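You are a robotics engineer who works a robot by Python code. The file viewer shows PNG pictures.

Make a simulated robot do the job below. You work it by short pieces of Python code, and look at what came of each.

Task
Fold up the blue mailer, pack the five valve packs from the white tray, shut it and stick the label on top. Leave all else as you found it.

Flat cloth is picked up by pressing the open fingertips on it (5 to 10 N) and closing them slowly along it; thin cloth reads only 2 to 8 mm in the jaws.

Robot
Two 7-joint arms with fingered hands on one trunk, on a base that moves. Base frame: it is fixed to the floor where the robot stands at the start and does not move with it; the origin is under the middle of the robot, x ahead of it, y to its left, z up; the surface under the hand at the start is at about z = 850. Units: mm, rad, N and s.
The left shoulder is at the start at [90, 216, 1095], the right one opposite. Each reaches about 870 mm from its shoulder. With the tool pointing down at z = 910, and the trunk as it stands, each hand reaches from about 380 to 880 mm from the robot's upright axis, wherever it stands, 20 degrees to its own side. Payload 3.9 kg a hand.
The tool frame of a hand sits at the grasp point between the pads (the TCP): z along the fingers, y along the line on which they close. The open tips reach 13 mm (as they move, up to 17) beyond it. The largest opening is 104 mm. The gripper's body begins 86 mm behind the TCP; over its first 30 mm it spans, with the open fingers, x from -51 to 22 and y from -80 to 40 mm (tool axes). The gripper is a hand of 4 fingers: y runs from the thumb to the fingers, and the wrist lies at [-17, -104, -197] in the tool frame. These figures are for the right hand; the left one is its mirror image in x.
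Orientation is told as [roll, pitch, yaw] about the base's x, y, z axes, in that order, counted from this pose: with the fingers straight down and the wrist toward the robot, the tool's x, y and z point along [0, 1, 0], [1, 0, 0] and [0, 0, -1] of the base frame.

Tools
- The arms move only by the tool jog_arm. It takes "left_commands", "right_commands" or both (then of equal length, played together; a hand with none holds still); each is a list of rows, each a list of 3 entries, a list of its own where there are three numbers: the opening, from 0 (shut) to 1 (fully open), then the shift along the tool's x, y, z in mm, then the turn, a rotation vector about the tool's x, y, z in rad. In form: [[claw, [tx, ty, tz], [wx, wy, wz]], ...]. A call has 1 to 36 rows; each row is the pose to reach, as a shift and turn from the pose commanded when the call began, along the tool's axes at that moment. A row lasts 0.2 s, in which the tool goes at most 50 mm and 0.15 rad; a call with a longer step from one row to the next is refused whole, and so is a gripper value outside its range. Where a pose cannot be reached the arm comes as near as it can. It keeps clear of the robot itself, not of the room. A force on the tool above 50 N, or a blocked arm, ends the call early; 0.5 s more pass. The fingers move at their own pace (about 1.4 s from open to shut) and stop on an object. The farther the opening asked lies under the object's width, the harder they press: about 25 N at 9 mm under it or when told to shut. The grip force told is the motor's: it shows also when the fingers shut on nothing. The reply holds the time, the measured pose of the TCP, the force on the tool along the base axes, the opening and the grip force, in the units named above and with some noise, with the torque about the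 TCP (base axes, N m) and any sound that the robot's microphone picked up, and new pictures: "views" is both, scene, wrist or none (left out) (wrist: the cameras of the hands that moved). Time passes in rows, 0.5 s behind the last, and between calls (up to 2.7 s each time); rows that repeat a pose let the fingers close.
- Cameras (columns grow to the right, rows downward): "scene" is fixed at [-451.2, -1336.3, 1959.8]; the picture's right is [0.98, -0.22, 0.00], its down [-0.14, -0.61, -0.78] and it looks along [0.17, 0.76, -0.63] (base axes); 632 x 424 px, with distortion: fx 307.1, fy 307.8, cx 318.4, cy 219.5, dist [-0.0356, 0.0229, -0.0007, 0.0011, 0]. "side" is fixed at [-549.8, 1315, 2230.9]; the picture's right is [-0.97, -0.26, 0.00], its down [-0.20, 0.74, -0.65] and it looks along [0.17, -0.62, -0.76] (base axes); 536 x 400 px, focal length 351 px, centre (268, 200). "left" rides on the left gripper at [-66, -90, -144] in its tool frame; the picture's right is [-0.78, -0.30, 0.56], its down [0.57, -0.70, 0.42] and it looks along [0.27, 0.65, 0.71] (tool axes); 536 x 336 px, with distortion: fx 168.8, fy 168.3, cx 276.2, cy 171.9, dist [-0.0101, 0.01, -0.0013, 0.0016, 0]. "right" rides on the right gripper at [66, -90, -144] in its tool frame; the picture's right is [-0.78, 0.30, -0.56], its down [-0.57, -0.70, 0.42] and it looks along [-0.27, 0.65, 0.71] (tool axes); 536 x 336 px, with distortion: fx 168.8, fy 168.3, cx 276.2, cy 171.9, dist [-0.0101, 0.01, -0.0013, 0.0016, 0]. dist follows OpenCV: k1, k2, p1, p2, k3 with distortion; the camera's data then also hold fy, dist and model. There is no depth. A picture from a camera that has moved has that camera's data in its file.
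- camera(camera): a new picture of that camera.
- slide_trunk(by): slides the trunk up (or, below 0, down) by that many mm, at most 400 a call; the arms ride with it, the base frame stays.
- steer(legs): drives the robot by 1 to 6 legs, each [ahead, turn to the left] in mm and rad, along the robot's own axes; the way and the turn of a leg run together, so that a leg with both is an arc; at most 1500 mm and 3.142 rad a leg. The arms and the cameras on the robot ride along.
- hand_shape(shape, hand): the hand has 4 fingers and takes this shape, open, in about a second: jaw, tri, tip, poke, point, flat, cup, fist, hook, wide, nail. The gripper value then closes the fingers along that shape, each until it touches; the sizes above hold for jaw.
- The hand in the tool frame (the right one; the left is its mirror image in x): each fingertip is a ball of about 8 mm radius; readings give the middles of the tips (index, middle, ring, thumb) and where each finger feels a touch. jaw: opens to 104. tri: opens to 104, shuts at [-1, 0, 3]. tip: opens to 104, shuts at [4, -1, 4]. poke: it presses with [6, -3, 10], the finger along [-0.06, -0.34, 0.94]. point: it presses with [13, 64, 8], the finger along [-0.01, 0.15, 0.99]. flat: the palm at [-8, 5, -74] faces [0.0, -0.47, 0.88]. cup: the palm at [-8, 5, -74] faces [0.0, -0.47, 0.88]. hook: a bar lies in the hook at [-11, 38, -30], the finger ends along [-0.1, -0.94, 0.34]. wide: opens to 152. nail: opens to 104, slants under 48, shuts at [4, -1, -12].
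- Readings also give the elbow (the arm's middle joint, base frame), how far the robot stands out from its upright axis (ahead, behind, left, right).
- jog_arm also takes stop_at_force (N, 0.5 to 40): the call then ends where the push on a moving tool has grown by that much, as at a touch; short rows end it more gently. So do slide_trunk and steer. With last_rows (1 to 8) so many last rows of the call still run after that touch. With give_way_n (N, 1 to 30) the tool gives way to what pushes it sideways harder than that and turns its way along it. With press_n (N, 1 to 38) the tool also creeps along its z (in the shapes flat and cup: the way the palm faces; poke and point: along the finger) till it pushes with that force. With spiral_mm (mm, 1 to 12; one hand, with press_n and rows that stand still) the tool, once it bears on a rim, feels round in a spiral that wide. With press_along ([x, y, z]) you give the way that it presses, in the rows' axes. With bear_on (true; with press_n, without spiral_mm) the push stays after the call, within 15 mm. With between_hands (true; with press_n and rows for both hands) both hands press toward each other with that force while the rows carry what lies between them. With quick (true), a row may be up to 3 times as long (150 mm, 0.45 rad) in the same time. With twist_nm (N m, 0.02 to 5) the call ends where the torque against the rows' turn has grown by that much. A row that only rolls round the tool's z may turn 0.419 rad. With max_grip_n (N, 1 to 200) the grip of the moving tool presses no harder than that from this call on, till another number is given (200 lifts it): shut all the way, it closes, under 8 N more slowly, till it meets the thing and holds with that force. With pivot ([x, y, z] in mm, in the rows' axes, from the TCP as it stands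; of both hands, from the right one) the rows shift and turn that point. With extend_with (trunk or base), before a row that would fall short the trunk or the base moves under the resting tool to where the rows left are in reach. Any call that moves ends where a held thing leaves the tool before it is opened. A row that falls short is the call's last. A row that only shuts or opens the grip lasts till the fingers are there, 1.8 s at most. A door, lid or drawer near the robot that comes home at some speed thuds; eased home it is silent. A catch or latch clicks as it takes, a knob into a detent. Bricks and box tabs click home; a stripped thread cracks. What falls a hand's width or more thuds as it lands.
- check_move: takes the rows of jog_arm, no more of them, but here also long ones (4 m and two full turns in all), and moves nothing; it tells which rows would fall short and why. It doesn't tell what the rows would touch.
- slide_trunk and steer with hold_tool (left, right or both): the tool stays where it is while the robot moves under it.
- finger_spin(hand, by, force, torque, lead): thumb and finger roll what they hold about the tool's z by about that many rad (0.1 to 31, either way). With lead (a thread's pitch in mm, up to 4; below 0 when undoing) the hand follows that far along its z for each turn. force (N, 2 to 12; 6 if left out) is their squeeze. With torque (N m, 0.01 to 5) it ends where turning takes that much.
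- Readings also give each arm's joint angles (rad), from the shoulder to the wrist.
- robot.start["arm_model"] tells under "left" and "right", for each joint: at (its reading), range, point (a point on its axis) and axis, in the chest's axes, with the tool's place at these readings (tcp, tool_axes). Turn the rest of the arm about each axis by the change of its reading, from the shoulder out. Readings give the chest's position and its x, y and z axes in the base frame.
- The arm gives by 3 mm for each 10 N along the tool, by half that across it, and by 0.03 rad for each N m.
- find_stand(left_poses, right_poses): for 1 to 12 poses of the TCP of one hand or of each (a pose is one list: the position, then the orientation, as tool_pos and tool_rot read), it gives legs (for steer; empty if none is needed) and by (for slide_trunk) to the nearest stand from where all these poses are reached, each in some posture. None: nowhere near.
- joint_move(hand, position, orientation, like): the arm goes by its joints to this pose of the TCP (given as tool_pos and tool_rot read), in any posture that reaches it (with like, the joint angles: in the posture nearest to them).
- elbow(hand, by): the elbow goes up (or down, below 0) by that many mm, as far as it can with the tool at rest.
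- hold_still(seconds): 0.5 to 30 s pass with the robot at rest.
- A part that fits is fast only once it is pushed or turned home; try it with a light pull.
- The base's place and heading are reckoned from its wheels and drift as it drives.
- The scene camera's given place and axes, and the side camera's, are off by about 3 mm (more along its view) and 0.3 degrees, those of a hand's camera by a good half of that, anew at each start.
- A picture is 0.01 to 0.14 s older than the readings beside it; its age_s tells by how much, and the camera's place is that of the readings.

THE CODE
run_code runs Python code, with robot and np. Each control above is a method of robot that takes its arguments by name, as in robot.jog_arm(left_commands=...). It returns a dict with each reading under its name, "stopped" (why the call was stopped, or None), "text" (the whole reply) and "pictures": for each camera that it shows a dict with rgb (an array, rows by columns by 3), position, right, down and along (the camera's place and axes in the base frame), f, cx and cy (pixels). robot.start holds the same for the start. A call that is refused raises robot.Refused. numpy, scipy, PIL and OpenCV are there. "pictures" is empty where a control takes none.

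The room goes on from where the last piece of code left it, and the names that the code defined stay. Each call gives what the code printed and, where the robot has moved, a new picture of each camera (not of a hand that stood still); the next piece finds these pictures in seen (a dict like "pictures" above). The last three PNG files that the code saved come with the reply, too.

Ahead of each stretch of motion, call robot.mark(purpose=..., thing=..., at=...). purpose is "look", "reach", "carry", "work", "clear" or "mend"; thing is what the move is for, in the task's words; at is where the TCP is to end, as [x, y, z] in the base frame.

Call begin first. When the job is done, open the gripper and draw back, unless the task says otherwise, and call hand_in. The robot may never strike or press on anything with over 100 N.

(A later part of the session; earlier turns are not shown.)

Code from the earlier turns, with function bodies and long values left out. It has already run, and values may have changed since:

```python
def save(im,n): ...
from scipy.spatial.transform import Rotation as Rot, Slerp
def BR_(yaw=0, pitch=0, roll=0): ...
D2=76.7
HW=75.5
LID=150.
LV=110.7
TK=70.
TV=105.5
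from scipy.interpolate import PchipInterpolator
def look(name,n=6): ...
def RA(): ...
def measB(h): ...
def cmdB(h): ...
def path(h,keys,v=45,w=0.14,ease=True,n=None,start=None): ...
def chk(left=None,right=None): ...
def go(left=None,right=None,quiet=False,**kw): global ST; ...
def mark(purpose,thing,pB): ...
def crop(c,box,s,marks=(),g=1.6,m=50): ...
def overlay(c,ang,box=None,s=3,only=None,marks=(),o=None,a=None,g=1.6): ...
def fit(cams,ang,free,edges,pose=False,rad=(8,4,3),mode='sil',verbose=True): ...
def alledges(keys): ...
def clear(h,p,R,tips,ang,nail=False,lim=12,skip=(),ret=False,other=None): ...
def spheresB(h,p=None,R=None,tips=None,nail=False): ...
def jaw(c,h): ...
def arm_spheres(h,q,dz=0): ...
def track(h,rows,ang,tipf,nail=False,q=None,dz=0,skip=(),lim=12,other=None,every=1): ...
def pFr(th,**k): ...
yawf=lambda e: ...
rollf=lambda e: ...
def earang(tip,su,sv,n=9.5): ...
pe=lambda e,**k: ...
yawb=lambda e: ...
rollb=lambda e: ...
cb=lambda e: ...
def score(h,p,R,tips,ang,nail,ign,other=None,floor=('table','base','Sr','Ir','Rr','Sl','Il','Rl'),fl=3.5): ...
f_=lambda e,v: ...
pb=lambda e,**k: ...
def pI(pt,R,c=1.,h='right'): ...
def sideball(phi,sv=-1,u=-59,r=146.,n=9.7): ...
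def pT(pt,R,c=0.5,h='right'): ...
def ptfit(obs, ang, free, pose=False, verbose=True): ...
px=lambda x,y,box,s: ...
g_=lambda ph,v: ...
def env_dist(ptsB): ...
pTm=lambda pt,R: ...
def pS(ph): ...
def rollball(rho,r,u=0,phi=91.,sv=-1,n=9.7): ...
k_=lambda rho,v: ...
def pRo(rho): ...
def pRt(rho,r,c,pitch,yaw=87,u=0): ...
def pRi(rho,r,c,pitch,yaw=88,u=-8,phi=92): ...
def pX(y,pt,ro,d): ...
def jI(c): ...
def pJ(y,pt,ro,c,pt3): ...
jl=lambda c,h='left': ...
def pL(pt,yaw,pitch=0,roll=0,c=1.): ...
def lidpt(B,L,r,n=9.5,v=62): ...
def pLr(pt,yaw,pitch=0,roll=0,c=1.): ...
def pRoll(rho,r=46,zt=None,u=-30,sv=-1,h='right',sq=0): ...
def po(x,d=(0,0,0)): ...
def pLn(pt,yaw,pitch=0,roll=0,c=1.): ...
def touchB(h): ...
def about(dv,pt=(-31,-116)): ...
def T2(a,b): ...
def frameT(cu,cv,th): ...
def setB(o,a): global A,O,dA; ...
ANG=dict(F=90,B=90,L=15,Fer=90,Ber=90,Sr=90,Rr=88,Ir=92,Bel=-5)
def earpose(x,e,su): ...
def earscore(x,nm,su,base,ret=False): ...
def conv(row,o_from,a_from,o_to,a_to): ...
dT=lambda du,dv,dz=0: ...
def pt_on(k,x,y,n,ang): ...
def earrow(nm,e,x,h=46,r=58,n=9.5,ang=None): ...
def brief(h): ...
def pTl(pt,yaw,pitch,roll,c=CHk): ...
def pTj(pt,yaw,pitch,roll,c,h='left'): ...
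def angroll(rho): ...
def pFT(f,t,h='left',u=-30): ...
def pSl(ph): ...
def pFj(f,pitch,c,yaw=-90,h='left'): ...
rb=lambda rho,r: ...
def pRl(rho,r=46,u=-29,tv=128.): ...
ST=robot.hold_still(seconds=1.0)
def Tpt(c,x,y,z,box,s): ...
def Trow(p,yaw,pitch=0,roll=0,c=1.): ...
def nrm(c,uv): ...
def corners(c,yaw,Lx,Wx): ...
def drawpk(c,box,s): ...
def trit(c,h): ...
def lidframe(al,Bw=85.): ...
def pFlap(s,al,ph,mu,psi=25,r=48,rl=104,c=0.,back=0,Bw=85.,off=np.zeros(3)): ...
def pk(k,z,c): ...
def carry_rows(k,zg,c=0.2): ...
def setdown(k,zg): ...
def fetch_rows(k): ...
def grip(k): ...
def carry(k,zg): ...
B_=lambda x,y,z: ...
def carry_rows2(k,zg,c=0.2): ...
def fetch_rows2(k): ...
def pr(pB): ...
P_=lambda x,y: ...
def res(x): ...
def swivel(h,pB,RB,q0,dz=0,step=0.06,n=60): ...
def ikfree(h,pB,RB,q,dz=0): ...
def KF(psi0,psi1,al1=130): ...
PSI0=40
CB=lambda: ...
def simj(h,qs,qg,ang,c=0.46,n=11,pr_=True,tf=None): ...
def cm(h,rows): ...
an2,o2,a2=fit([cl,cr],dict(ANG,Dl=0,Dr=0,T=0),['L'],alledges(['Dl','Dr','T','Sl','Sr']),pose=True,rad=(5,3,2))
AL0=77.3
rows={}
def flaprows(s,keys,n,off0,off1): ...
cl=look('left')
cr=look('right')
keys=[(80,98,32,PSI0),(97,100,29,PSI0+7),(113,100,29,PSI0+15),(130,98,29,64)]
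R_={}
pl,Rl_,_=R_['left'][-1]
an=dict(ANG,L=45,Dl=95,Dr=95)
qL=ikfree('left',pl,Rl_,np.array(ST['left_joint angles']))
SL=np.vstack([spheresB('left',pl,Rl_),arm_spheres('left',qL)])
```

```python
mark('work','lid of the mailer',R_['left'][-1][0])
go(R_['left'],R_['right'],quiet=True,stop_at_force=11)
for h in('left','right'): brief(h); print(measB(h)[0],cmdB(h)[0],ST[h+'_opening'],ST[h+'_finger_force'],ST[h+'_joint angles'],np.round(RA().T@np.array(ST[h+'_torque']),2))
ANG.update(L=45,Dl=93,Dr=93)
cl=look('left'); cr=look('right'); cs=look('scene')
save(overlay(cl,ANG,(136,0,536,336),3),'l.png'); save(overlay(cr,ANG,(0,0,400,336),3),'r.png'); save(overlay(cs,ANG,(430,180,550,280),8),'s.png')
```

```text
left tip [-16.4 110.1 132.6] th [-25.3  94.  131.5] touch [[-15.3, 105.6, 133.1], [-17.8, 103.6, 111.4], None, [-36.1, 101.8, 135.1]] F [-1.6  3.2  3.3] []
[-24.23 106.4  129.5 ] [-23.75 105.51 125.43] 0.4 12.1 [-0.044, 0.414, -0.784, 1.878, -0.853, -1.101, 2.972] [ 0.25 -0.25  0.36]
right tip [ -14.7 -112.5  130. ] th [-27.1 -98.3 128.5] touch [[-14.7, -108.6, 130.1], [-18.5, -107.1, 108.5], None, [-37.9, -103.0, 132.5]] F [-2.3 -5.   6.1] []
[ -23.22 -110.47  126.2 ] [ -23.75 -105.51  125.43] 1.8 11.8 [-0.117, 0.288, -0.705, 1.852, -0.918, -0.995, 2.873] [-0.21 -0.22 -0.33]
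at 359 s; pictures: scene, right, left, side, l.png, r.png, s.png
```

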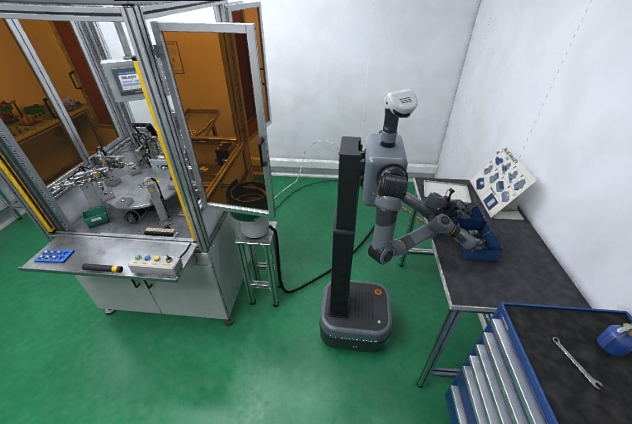

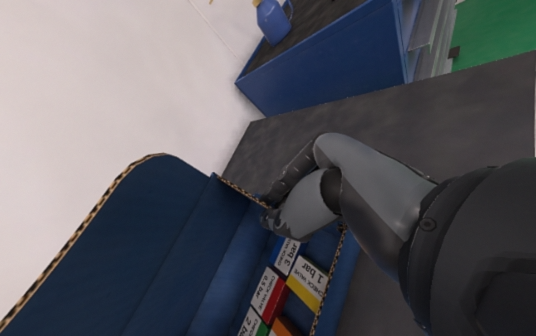

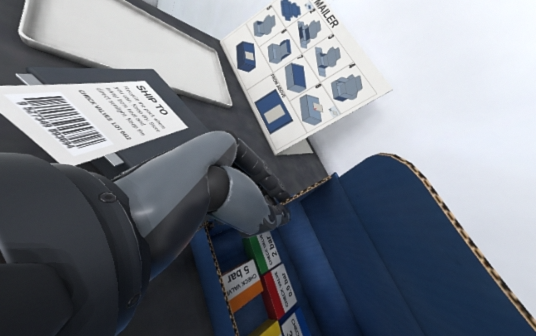

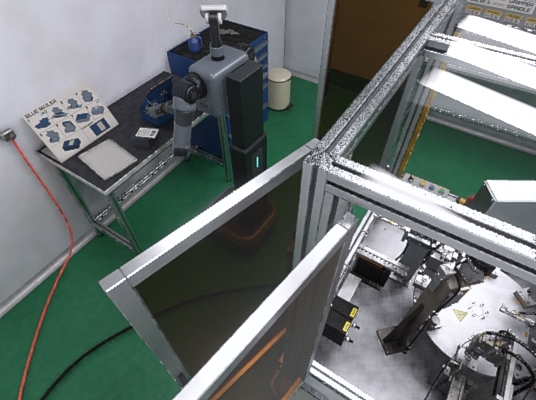

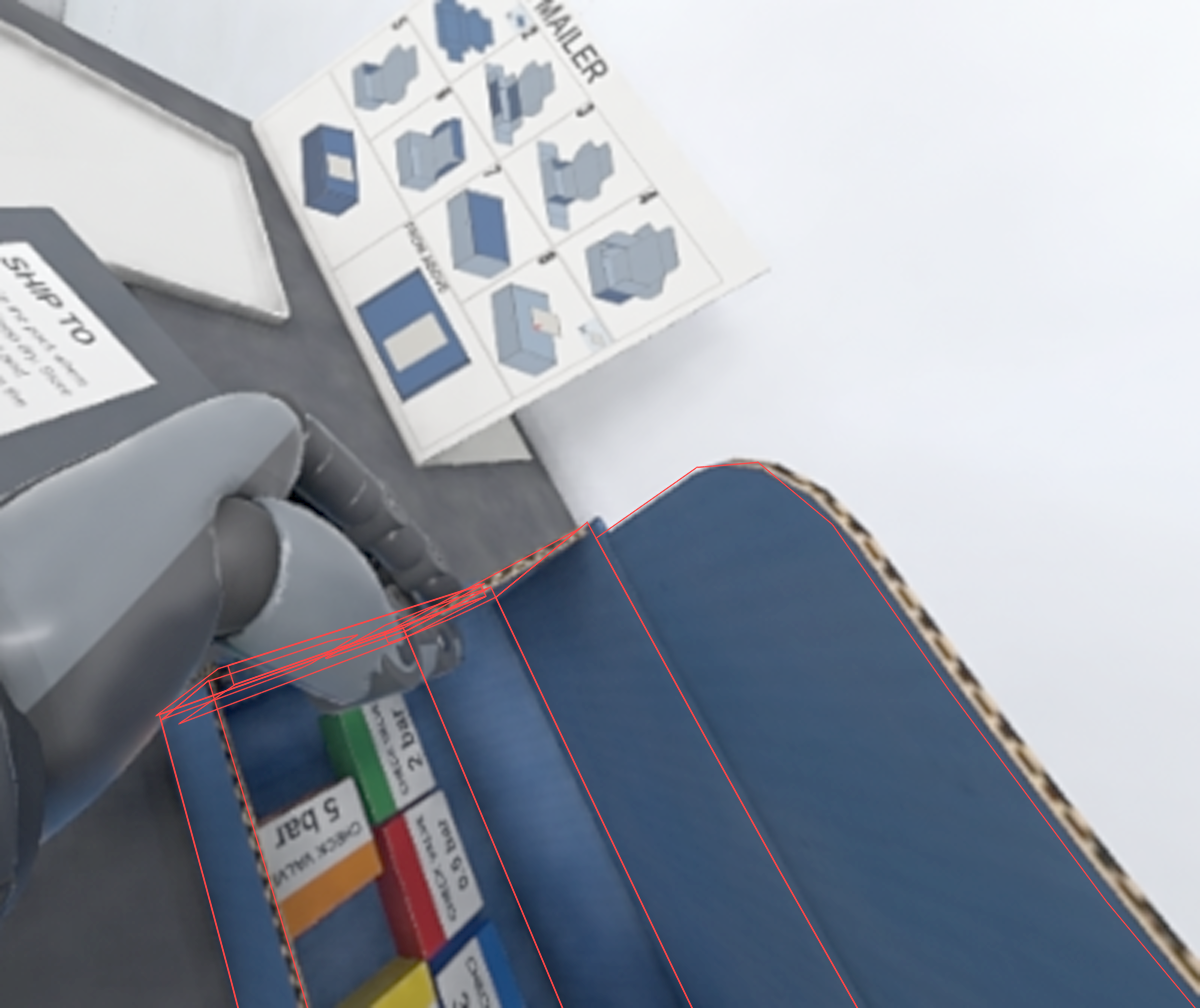

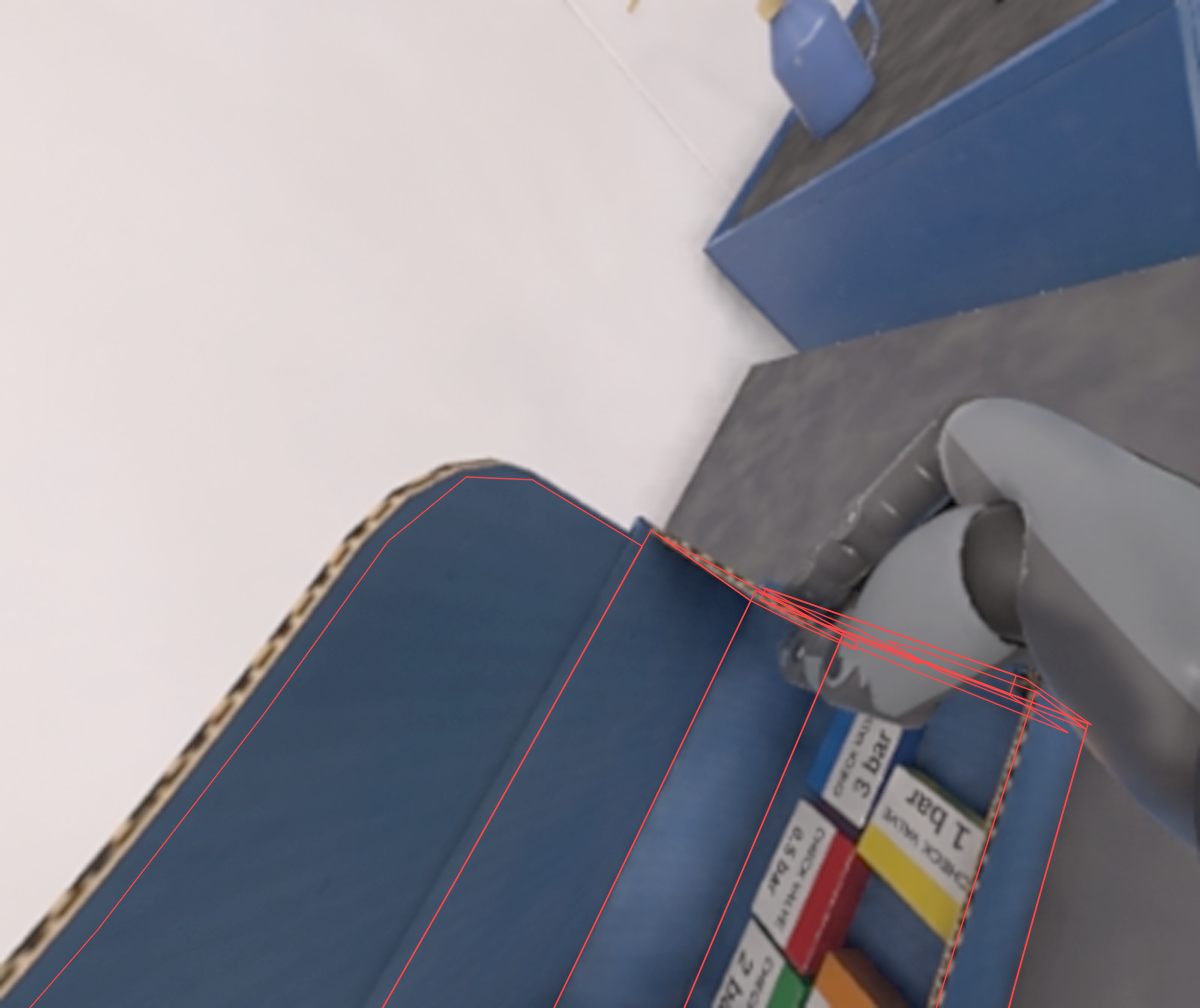

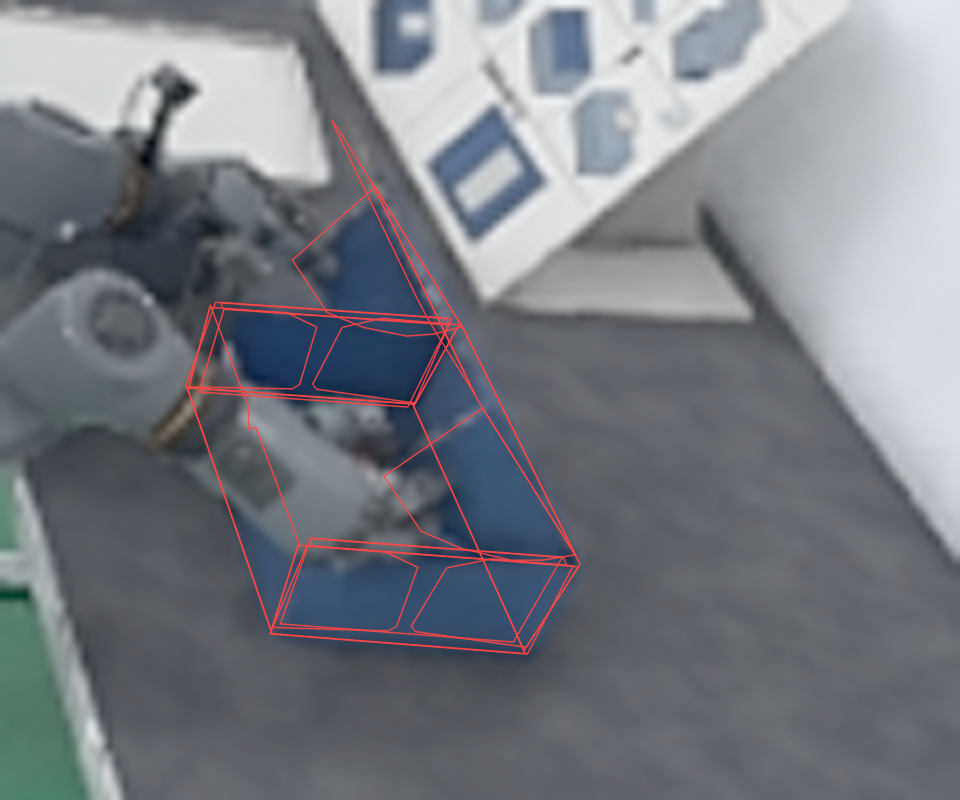

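```python
cd=look('side')
save(np.hstack([crop(cs,(455,205,515,270),14),crop(cd,(135,70,195,135),14)]),'s.png')
```

```text
at 359 s; pictures: s.png
```

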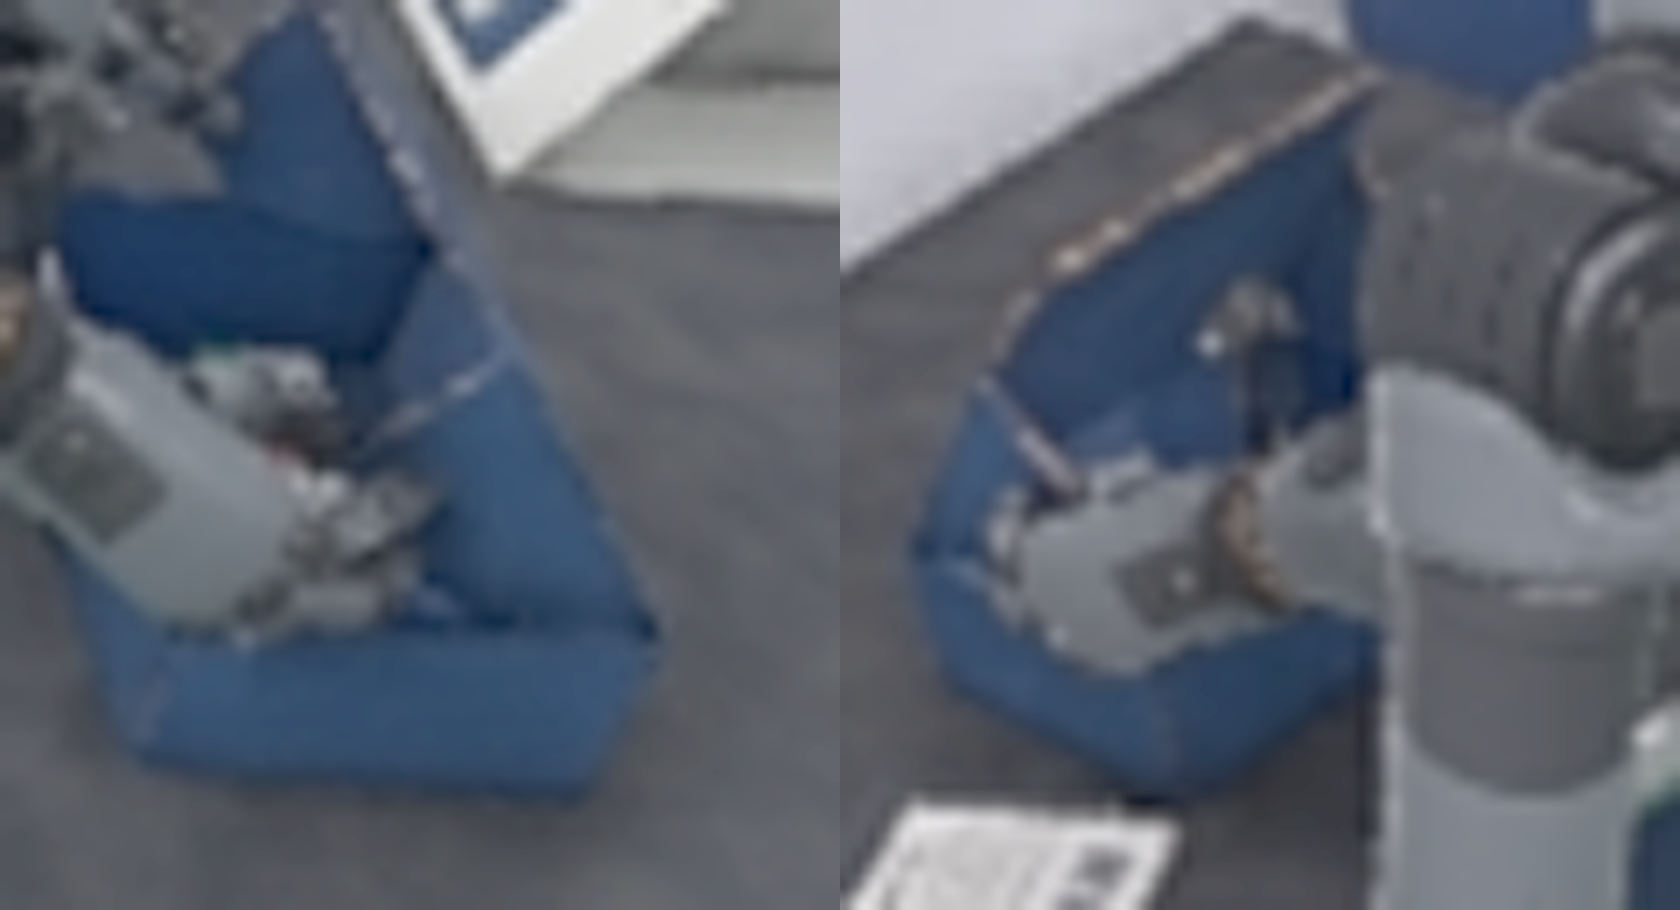

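```python
print(TK,TV,LID,LV,HW,D2)
an,_,_=fit([cl,cr],dict(ANG,L=42,T=0),['L','T'],alledges(['T']),rad=(5,3,2))
TK=67.5
an,_,_=fit([cl,cr],dict(ANG,L=42,T=0),['L','T'],alledges(['T']),rad=(5,3,2))
b1=(250,130,536,336); b2=(0,130,286,336)
save(overlay(cl,an,b1,5,only=['L','T','F','B']),'l.png'); save(overlay(cr,an,b2,5,only=['L','T','F','B']),'r.png')
```

```text
70.0 105.5 150.0 110.7 75.5 76.7
{'L': 44.3, 'T': -1.2} n [4, 5] med 0.12 
{'L': 45.1, 'T': -5.9} n [3, 8] med 0.11
at 359 s; pictures: l.png, r.png
```

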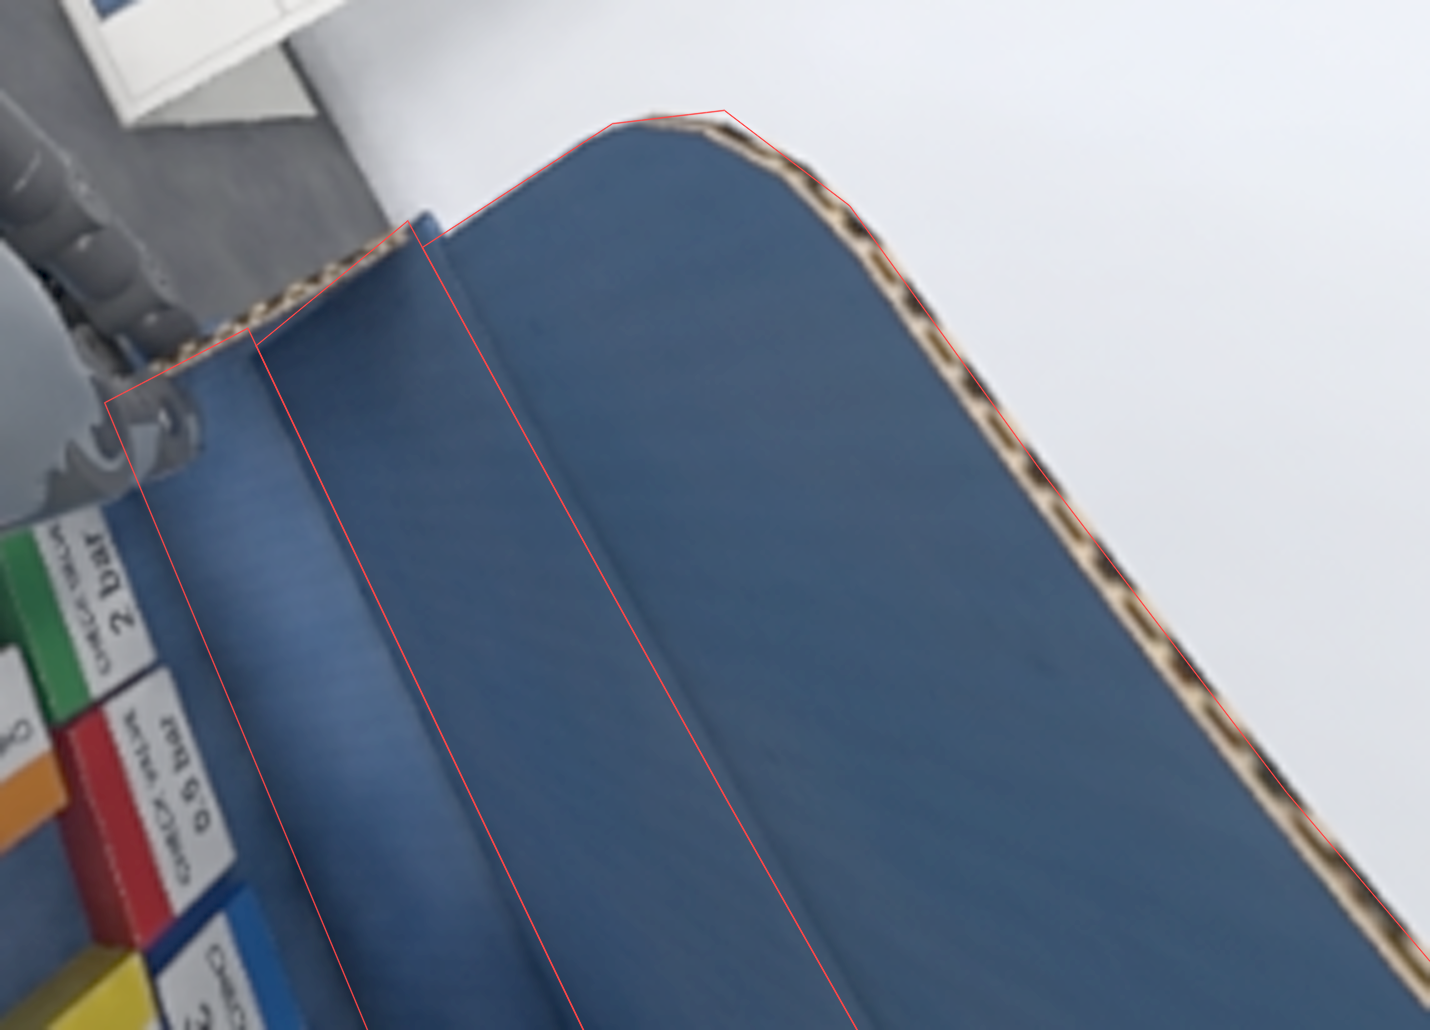

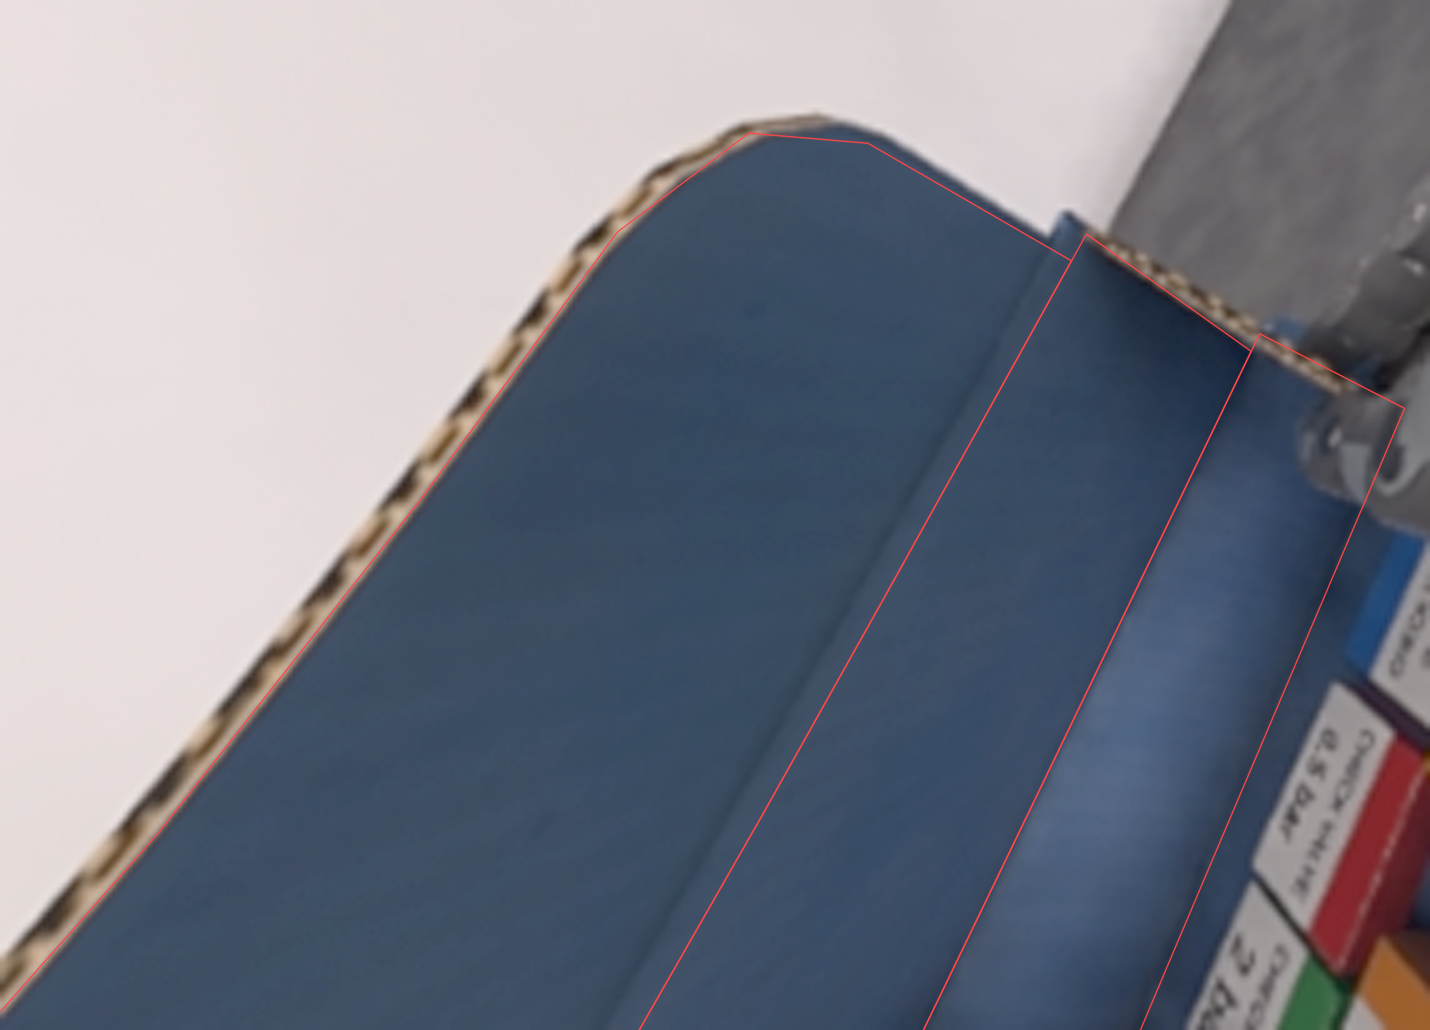

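```python
TK=68.
ANG.update(L=42.5,T=0,Dl=92,Dr=92)
HG=lidframe(90)[0]
def e_(a): return np.array([np.cos(np.radians(a)),0,np.sin(np.radians(a))])
def tuckpt(al,T,r,n=0,v=0): return HG+LID*e_(al)+r*e_(al+T)+n*e_(al+T-90)+[0,v,0]
VT=-45
def pTk(al,T,pitch,r=50,c=0.,back=0,v=None,yaw=0):
    R=BR_(yaw,pitch,0); return (tuckpt(al,T,r,0,VT if v is None else v)-3.5*R[:,2]+back*e_(al+T),R,c)
def pTf(al,T,pitch,r=48,c=0.5,n=9.5,v=None,yaw=0):
    R=BR_(yaw,pitch,0); j=jaw(c,'right'); return (tuckpt(al,T,r,n,VT if v is None else v)-R@np.array([0,j[1][1],j[1][2]]),R,c)
SL=np.vstack([spheresB('left'),arm_spheres('left',np.array(ST['left_joint angles']))])
p,R=cmdB('right')
out=pFlap(-1,128,94,29,64,c=0.3,back=55)
pre=pTk(127.5,0,-68,c=0.45,back=48)
Rm=Slerp([0,1],Rot.from_matrix([out[1],pre[1]]))
mid=(np.array([-112,-95,215.]),Rm(0.5).as_matrix(),0.4)
rowsR=path('right',[(p,R,0.3),out,mid,pre])
print(len(rowsR),pre[0])
q=track('right',rowsR,ANG,jaw,other=SL,lim=20,every=2)
seq=[(127.5,0,-68),(124,30,-78),(123,60,-85),(123,80,-85)]
seq2=[(123,80,-85),(128,95,-75),(140,103,-65),(153,103,-60),(157,100,-58)]
rws=[pTk(*k) for k in seq]+[pTf(*k) for k in seq2]
q=track('right',rws,lambda i:dict(ANG,L=(seq+seq2)[i][0]-85,T=(seq+seq2)[i][1]),jaw,q=q,lim=15)
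print(cm('right',rowsR+rws))
```

```text
16 [-70.94 -45.   274.78]
0 [ -24. -106.  125.] q [-0.1  0.3 -0.7  1.9 -0.9 -1.   2.9]   | middle_tip/Dr:-4 index_tip/Dr:-2 ring_tip/Dr:6 ring_tip/Rr:7 ring_tip/Sr:7 thumb_tip/Dr:7 ring_tip/Ir:7
2 [ -61. -107.  147.] q [-0.2  0.3 -0.7  2.  -0.9 -1.   2.7]   | middle_tip/Dr:11 index_tip/Dr:12
4 [ -91. -106.  177.] q [-0.2  0.4 -0.8  2.1 -1.  -1.1  2.6]   | 
6 [-106. -102.  195.] q [-0.2  0.5 -0.9  2.1 -1.2 -1.2  2.5]   | 
8 [-112.  -96.  211.] q [-0.2  0.5 -0.9  2.1 -1.3 -1.2  2.3]   | 
10 [-109.  -87.  231.] q [-0.1  0.6 -0.9  2.1 -1.4 -1.2  2.1]   | 
12 [-98. -71. 250.] q [-0.   0.6 -1.   2.1 -1.4 -1.2  1.9]   | 
14 [-77. -51. 270.] q [ 0.1  0.6 -1.   2.1 -1.4 -1.1  1.7]   | camera/other:5
15 [-71. -45. 275.] q [ 0.1  0.6 -1.   2.1 -1.4 -1.1  1.7]   | camera/other:2
0 [-42. -45. 237.] q [ 0.2  0.6 -1.   1.9 -1.4 -1.1  1.8]   | ring_tip/T:-4 index_tip/T:-2 middle_tip/T:-2 thumb_tip/T:-2 index/T:-0 middle/T:2 ring/T:3
1 [-49. -45. 224.] q [ 0.2  0.6 -1.   1.7 -1.7 -1.2  2. ]   | ring_tip/T:-3 index_tip/T:-2 middle_tip/T:-2 thumb_tip/T:-1 index/T:5 middle/T:7 ring/T:8
2 [-52. -45. 200.] q [ 0.2  0.5 -1.1  1.6 -1.8 -1.3  2.2]   | index_tip/T:-2 middle_tip/T:-2 thumb_tip/T:-1 ring_tip/T:-1 thumb/T:8 index/T:10 middle/T:12
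3 [-48. -45. 183.] q [ 0.2  0.5 -1.1  1.5 -1.8 -1.3  2.2]   | index_tip/T:-3 middle_tip/T:-3 thumb_tip/T:-2 ring_tip/T:-1 thumb/T:2 index/T:13 middle/T:14
4 [-53. -45. 159.] q [ 0.2  0.5 -1.1  1.4 -1.9 -1.3  2.3]   | index_tip/T:-0 middle_tip/T:-0 ring_tip/T:2
5 [-63. -45. 137.] q [ 0.2  0.5 -1.1  1.5 -1.8 -1.2  2.2]   | middle_tip/T:0 index_tip/T:0 ring_tip/T:3
6 [-80. -45. 106.] q [ 0.1  0.5 -1.1  1.6 -1.7 -1.2  2.1]   | middle_tip/T:0 index_tip/T:0 thumb_tip/F:1 ring_tip/T:4 middle/T:14
7 [-92. -45.  73.] q [ 0.1  0.5 -1.1  1.6 -1.6 -1.1  2.1]   | middle_tip/T:0 index_tip/T:1 ring_tip/T:4 middle/T:10 index/T:12 ring/T:12
8 [-96. -45.  64.] q [ 0.   0.5 -1.1  1.6 -1.6 -1.1  2.1]   | middle_tip/T:0 index_tip/T:1 ring_tip/T:4 index_tip/F:6 middle_tip/F:6 ring_tip/F:7 middle/T:9
every row is in reach
at 359 s; pictures: scene, side
```

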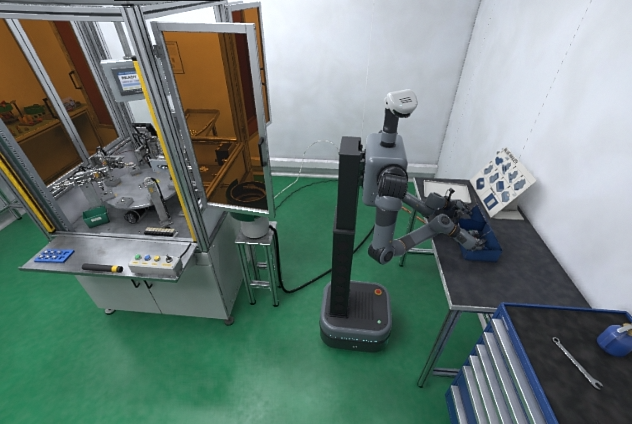

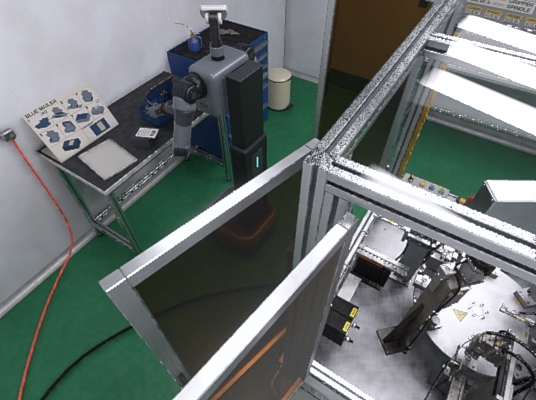

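```python
def dmin(S1,S2): return (np.linalg.norm(S1[:,None,:3]-S2[None,:,:3],axis=2)-S1[:,None,3]-S2[None,:,3]).min()
for VT in(-45,-60,-70):
    print(VT,[round(dmin(spheresB('right',*pTk(127.5,0,pi_,back=b)[:2],jaw(0.4,'right')),SL)) for pi_ in(-68,-76) for b in(0,25,45)])
VT=-62
def pLid(al,rl,v,R,c=0.05,gap=0.,h='left',tf=trit):
    n=e_(al-90); t=tf(c,h)[[0,1,3]]@R.T; ctr=t.mean(0); P=HG+rl*e_(al)+[0,v,0]
    return (P-ctr+n*(9.5+gap-((t-ctr)@n).min()),R,c)
qL=np.array(ST['left_joint angles'])
for yaw in(-90,-65,-40):
  for pit in(0,-25):
    for rol in(0,20):
      R=BR_(yaw,pit,rol); o=[]
      for al,T in((125,0),(123,80),(157,100)):
        p,_,c=pLid(al,65,20,R); an=dict(ANG,L=al-85,T=T)
        rs=[r for r in clear('left',p,R,trit(c,'left'),an,lim=40,ret=True) if 'tip' not in r[1]]
        o.append('%s/%s:%.0f'%(rs[0][1],rs[0][2],rs[0][0]) if rs else '-')
      p,_,c=pLid(125,65,20,R); w=p+R@np.array([17,-104,-197]); 
      print(yaw,pit,rol,o,'wrist',w.round(0),'d',round(np.linalg.norm(w-[-479,230,472])),'rot',round(np.degrees(Rot.from_matrix(cmdB('left')[1].T@R).magnitude())))
```

```text
-45 [0, -3, 1, 7, -3, -5]
-60 [14, 11, 15, 20, 12, 9]
-70 [23, 21, 24, 29, 21, 19]
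-90 0 0 ['index/L:7', 'index/L:6', 'index/L:12'] wrist [ 75. 127. 340.] d 579 rot 172
-90 0 20 ['camera/T:-1', 'index/L:2', 'index/L:9'] wrist [  7. 127. 334.] d 515 rot 177
-90 -25 0 ['thumb/L:5', 'thumb/L:5', 'thumb/L:7'] wrist [ 74. 202. 275.] d 588 rot 159
-90 -25 20 ['thumb/L:-5', 'thumb/L:-6', 'thumb/L:4'] wrist [  5. 199. 269.] d 526 rot 160
-65 0 0 ['thumb/L:3', 'thumb/L:3', 'thumb/L:12'] wrist [ 27. 124. 339.] d 534 rot 152
-65 0 20 ['thumb/L:-6', 'thumb/L:-8', 'thumb/L:10'] wrist [-35.  94. 333.] d 484 rot 159
-65 -25 0 ['thumb/L:-7', 'thumb/L:-8', 'thumb/L:4'] wrist [ -2. 192. 277.] d 517 rot 140
-65 -25 20 ['wrist/T:-26', 'thumb/T:-14', 'thumb/L:1'] wrist [-63. 160. 271.] d 467 rot 144
-40 0 0 ['thumb/L:-0', 'thumb/L:-1', 'thumb/L:10'] wrist [-10. 101. 341.] d 503 rot 132
-40 0 20 ['thumb/L:-10', 'thumb/L:-12', 'thumb/L:8'] wrist [-55.  48. 335.] d 482 rot 142
-40 -25 0 ['wrist/T:-23', 'thumb/L:-15', 'thumb/L:2'] wrist [-65. 149. 279.] d 464 rot 122
-40 -25 20 ['wrist/T:-26', 'thumb/T:-15', 'thumb/L:-0'] wrist [-108.   94.  273.] d 443 rot 129
at 359 s; pictures: none, as the robot has not moved
```

```python
VT=-66
p,R=cmdB('right'); pm,_=measB('right')
rel=(np.array([pm[0],-111.5,pm[2]]),R,0.26)
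out=pFlap(-1,128,90,29,64,c=0.3,back=55)
pre=pTk(127.5,0,-68,c=0.42,back=44)
Rm=Slerp([0,1],Rot.from_matrix([out[1],pre[1]]))
mid=(np.array([-108,-100,218.]),Rm(0.5).as_matrix(),0.4)
rowsR=path('right',[out,mid,pre],start=rel)
q=track('right',[rel]+rowsR,ANG,jaw,other=SL,lim=20,every=3)
pl,Rl_=cmdB('left'); rowL=(pl+[0,1.0,0],Rl_,0.)
mark('clear','right side flap',out[0])
go([rowL],[rel],quiet=True,max_grip_n=7)
for h in('left','right'): brief(h); print(measB(h)[0],ST[h+'_opening'],ST[h+'_finger_force'],np.round(RA().T@np.array(ST[h+'_torque']),2))
okk=ST['left_finger_force']>4 and abs(measB('left')[0][2]-129.5)<5 and not ST['stopped']
if okk:
    mark('reach','tuck flap of the lid',pre[0])
    go(None,rowsR,quiet=True)
    for h in('left','right'): brief(h); print(measB(h)[0],ST[h+'_opening'],ST[h+'_finger_force'],ST[h+'_joint angles'])
cl=look('left'); cr=look('right')
save(overlay(cl,ANG,(136,0,536,336),3,only=['L','T','F','B']),'l.png'); save(overlay(cr,ANG,(0,0,400,336),3,only=['L','T','F','B','Dl','Dr']),'r.png')
```

```text
0 [ -23. -112.  126.] q [-0.1  0.3 -0.7  1.9 -0.9 -1.   2.8]   | ring_tip/Rr:6 ring_tip/Sr:6 thumb_tip/Dr:8 middle_tip/Dr:10 thumb/Dr:10 ring_tip/Fer:10 ring_tip/Ir:10
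3 [ -83. -112.  170.] q [-0.2  0.4 -0.8  2.1 -0.9 -1.1  2.6]   | 
6 [-104. -106.  199.] q [-0.2  0.5 -0.9  2.2 -1.1 -1.2  2.4]   | 
9 [-107.  -97.  225.] q [-0.1  0.6 -0.9  2.2 -1.3 -1.2  2.2]   | 
12 [-93. -83. 252.] q [-0.   0.6 -0.9  2.1 -1.4 -1.2  1.9]   | 
15 [-69. -66. 272.] q [ 0.1  0.7 -1.   2.1 -1.4 -1.1  1.7]   | thumb_tip/T:19
left tip [-15.6 111.5 133.2] th [-26.1  94.3 132.5] touch [[-14.8, 105.7, 133.6], [-18.9, 104.6, 111.9], None, [-36.8, 102.1, 137.1]] F [-2.1  2.5  3.1] []
[-24.21 106.94 129.7 ] 0.0 7.3 [ 0.21 -0.16  0.24]
right tip [ -15.9 -116.4  127.6] th [-27.  -96.7 127.2] touch [[-15.3, -110.2, 129.1], None, None, [-42.5, -105.9, 134.3]] F [-2.6 -1.9  2. ] []
[ -24.49 -113.23  125.2 ] 3.6 0.1 [-0.02 -0.02 -0.02]
left tip [-14.7 112.7 131. ] th [-25.3  95.4 130.3] touch [[-14.2, 107.0, 131.5], [-17.6, 105.1, 109.1], None, [-37.4, 103.6, 135.3]] F [-0.4  1.8  2.8] []
[-23.37 108.18 127.5 ] 0.0 7.3 [-0.061, 0.396, -0.764, 1.885, -0.85, -1.08, 2.943]
right tip [-52.6 -58.2 296.9] th [-76.4 -67.1 242.5] touch [] F [ 0.3 -0.3 -0.7] []
[-67.69 -67.29 271.2 ] 43.3 0.2 [0.033, 0.599, -0.876, 2.068, -1.471, -0.99, 1.712]
at 363 s; pictures: scene, right, side, l.png, r.png
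```

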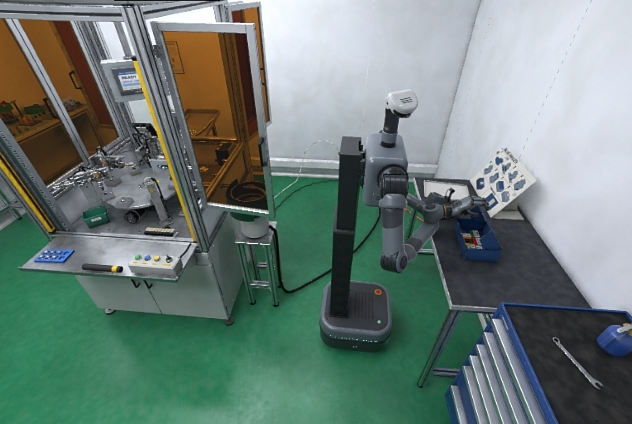

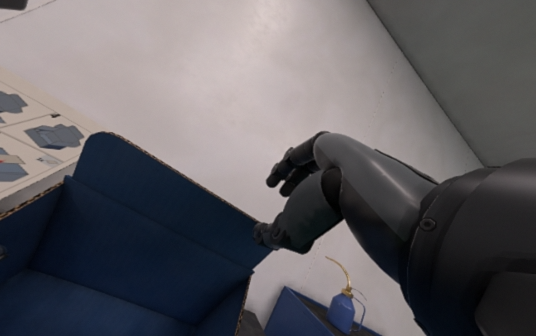

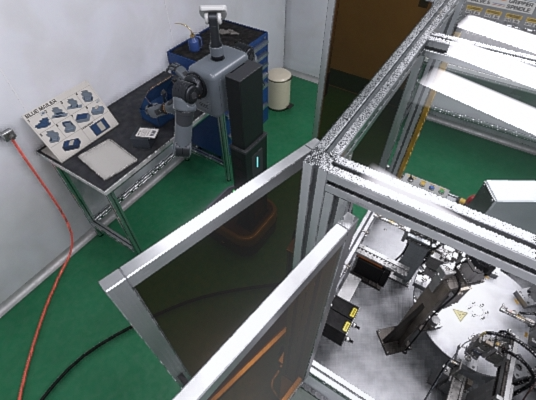

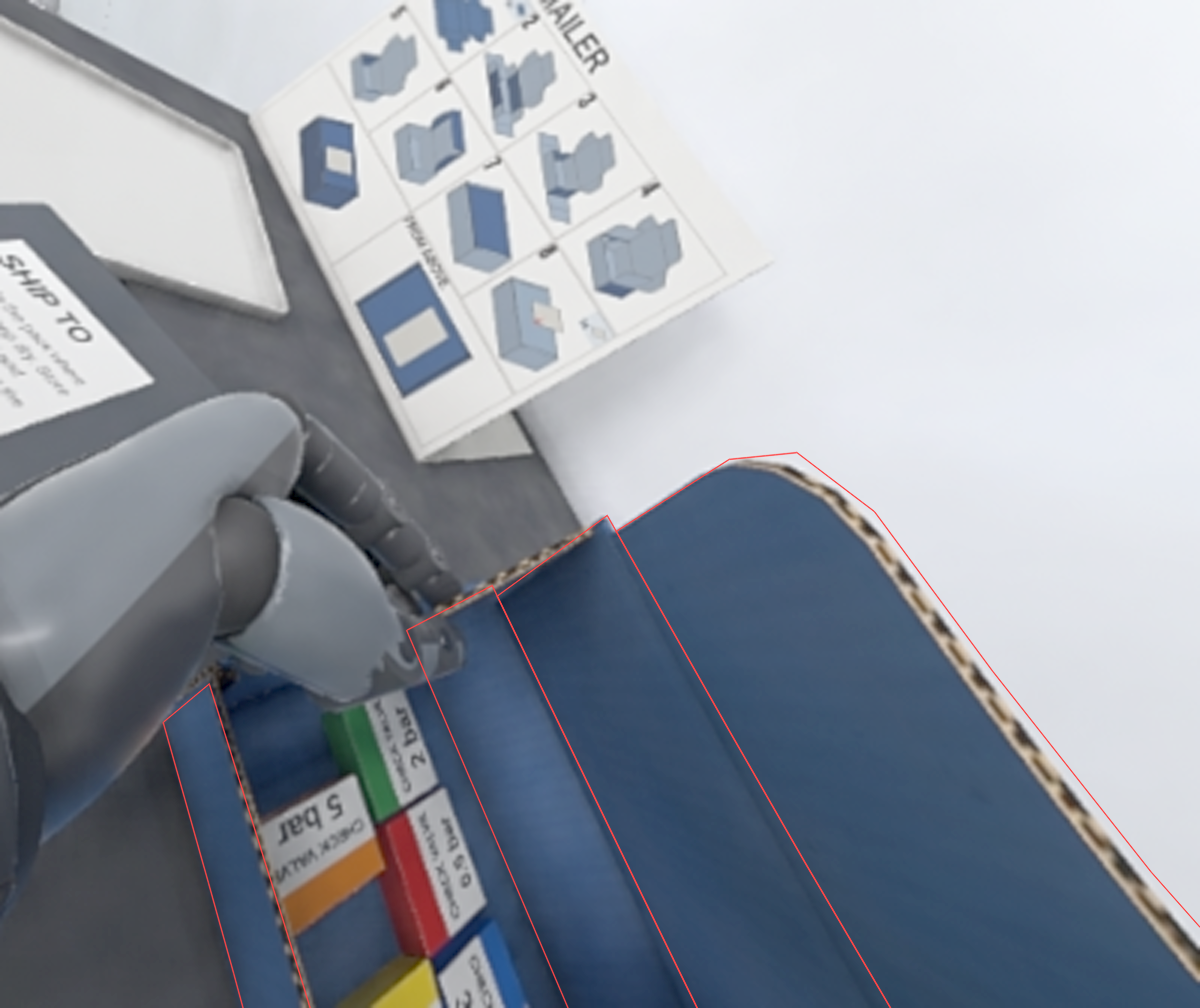

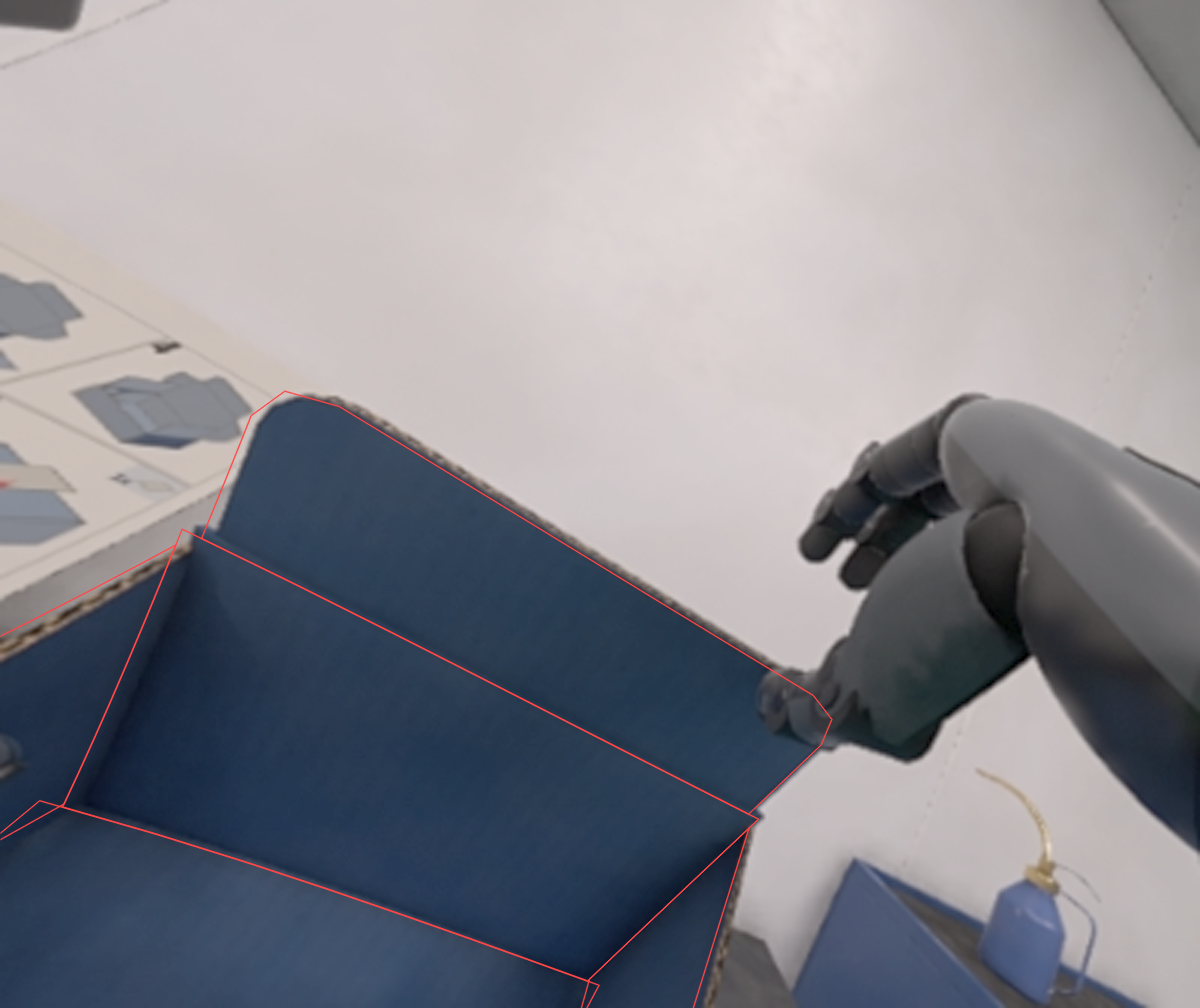

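```python
g=pTk(127.8,0,-68,r=49,c=0.34)
rows=path('right',[g],n=3)+[(g[0],g[1],0.)]
mark('reach','tuck flap of the lid',g[0])
go(None,rows,quiet=True,max_grip_n=16)
for h in('left','right'): brief(h); print(measB(h)[0],cmdB(h)[0],ST[h+'_opening'],ST[h+'_finger_force'],np.round(RA().T@np.array(ST[h+'_torque']),2))
cl=look('left'); cr=look('right')
save(overlay(cl,ANG,(136,0,536,336),3,only=['L','T','F','B']),'l.png'); save(overlay(cr,ANG,(0,0,400,336),3,only=['L','T','F','B','Dl','Dr']),'r.png')
```

```text
left tip [-15.4 111.3 130.8] th [-26.1  95.5 129.7] touch [[-15.3, 105.9, 130.4], [-19.0, 104.9, 109.2], None, [-39.2, 101.9, 135.5]] F [0.  2.4 2.8] []
[-24.05 106.78 127.4 ] [-23.75 106.51 125.43] 0.0 7.3 [0.16 0.   0.17]
right tip [-36.4 -59.5 237.1] th [-43.7 -66.3 221. ] touch [[-55.2, -57.1, 248.7], None, [-43.9, -97.0, 235.0], [-39.4, -66.0, 224.7]] F [-1.9 -0.1 -0.1] []
[-41.87 -66.12 233.9 ] [-41.93 -66.   235.26] 1.7 15.4 [0.03 0.14 0.02]
at 366 s; pictures: scene, right, side, l.png, r.png
```

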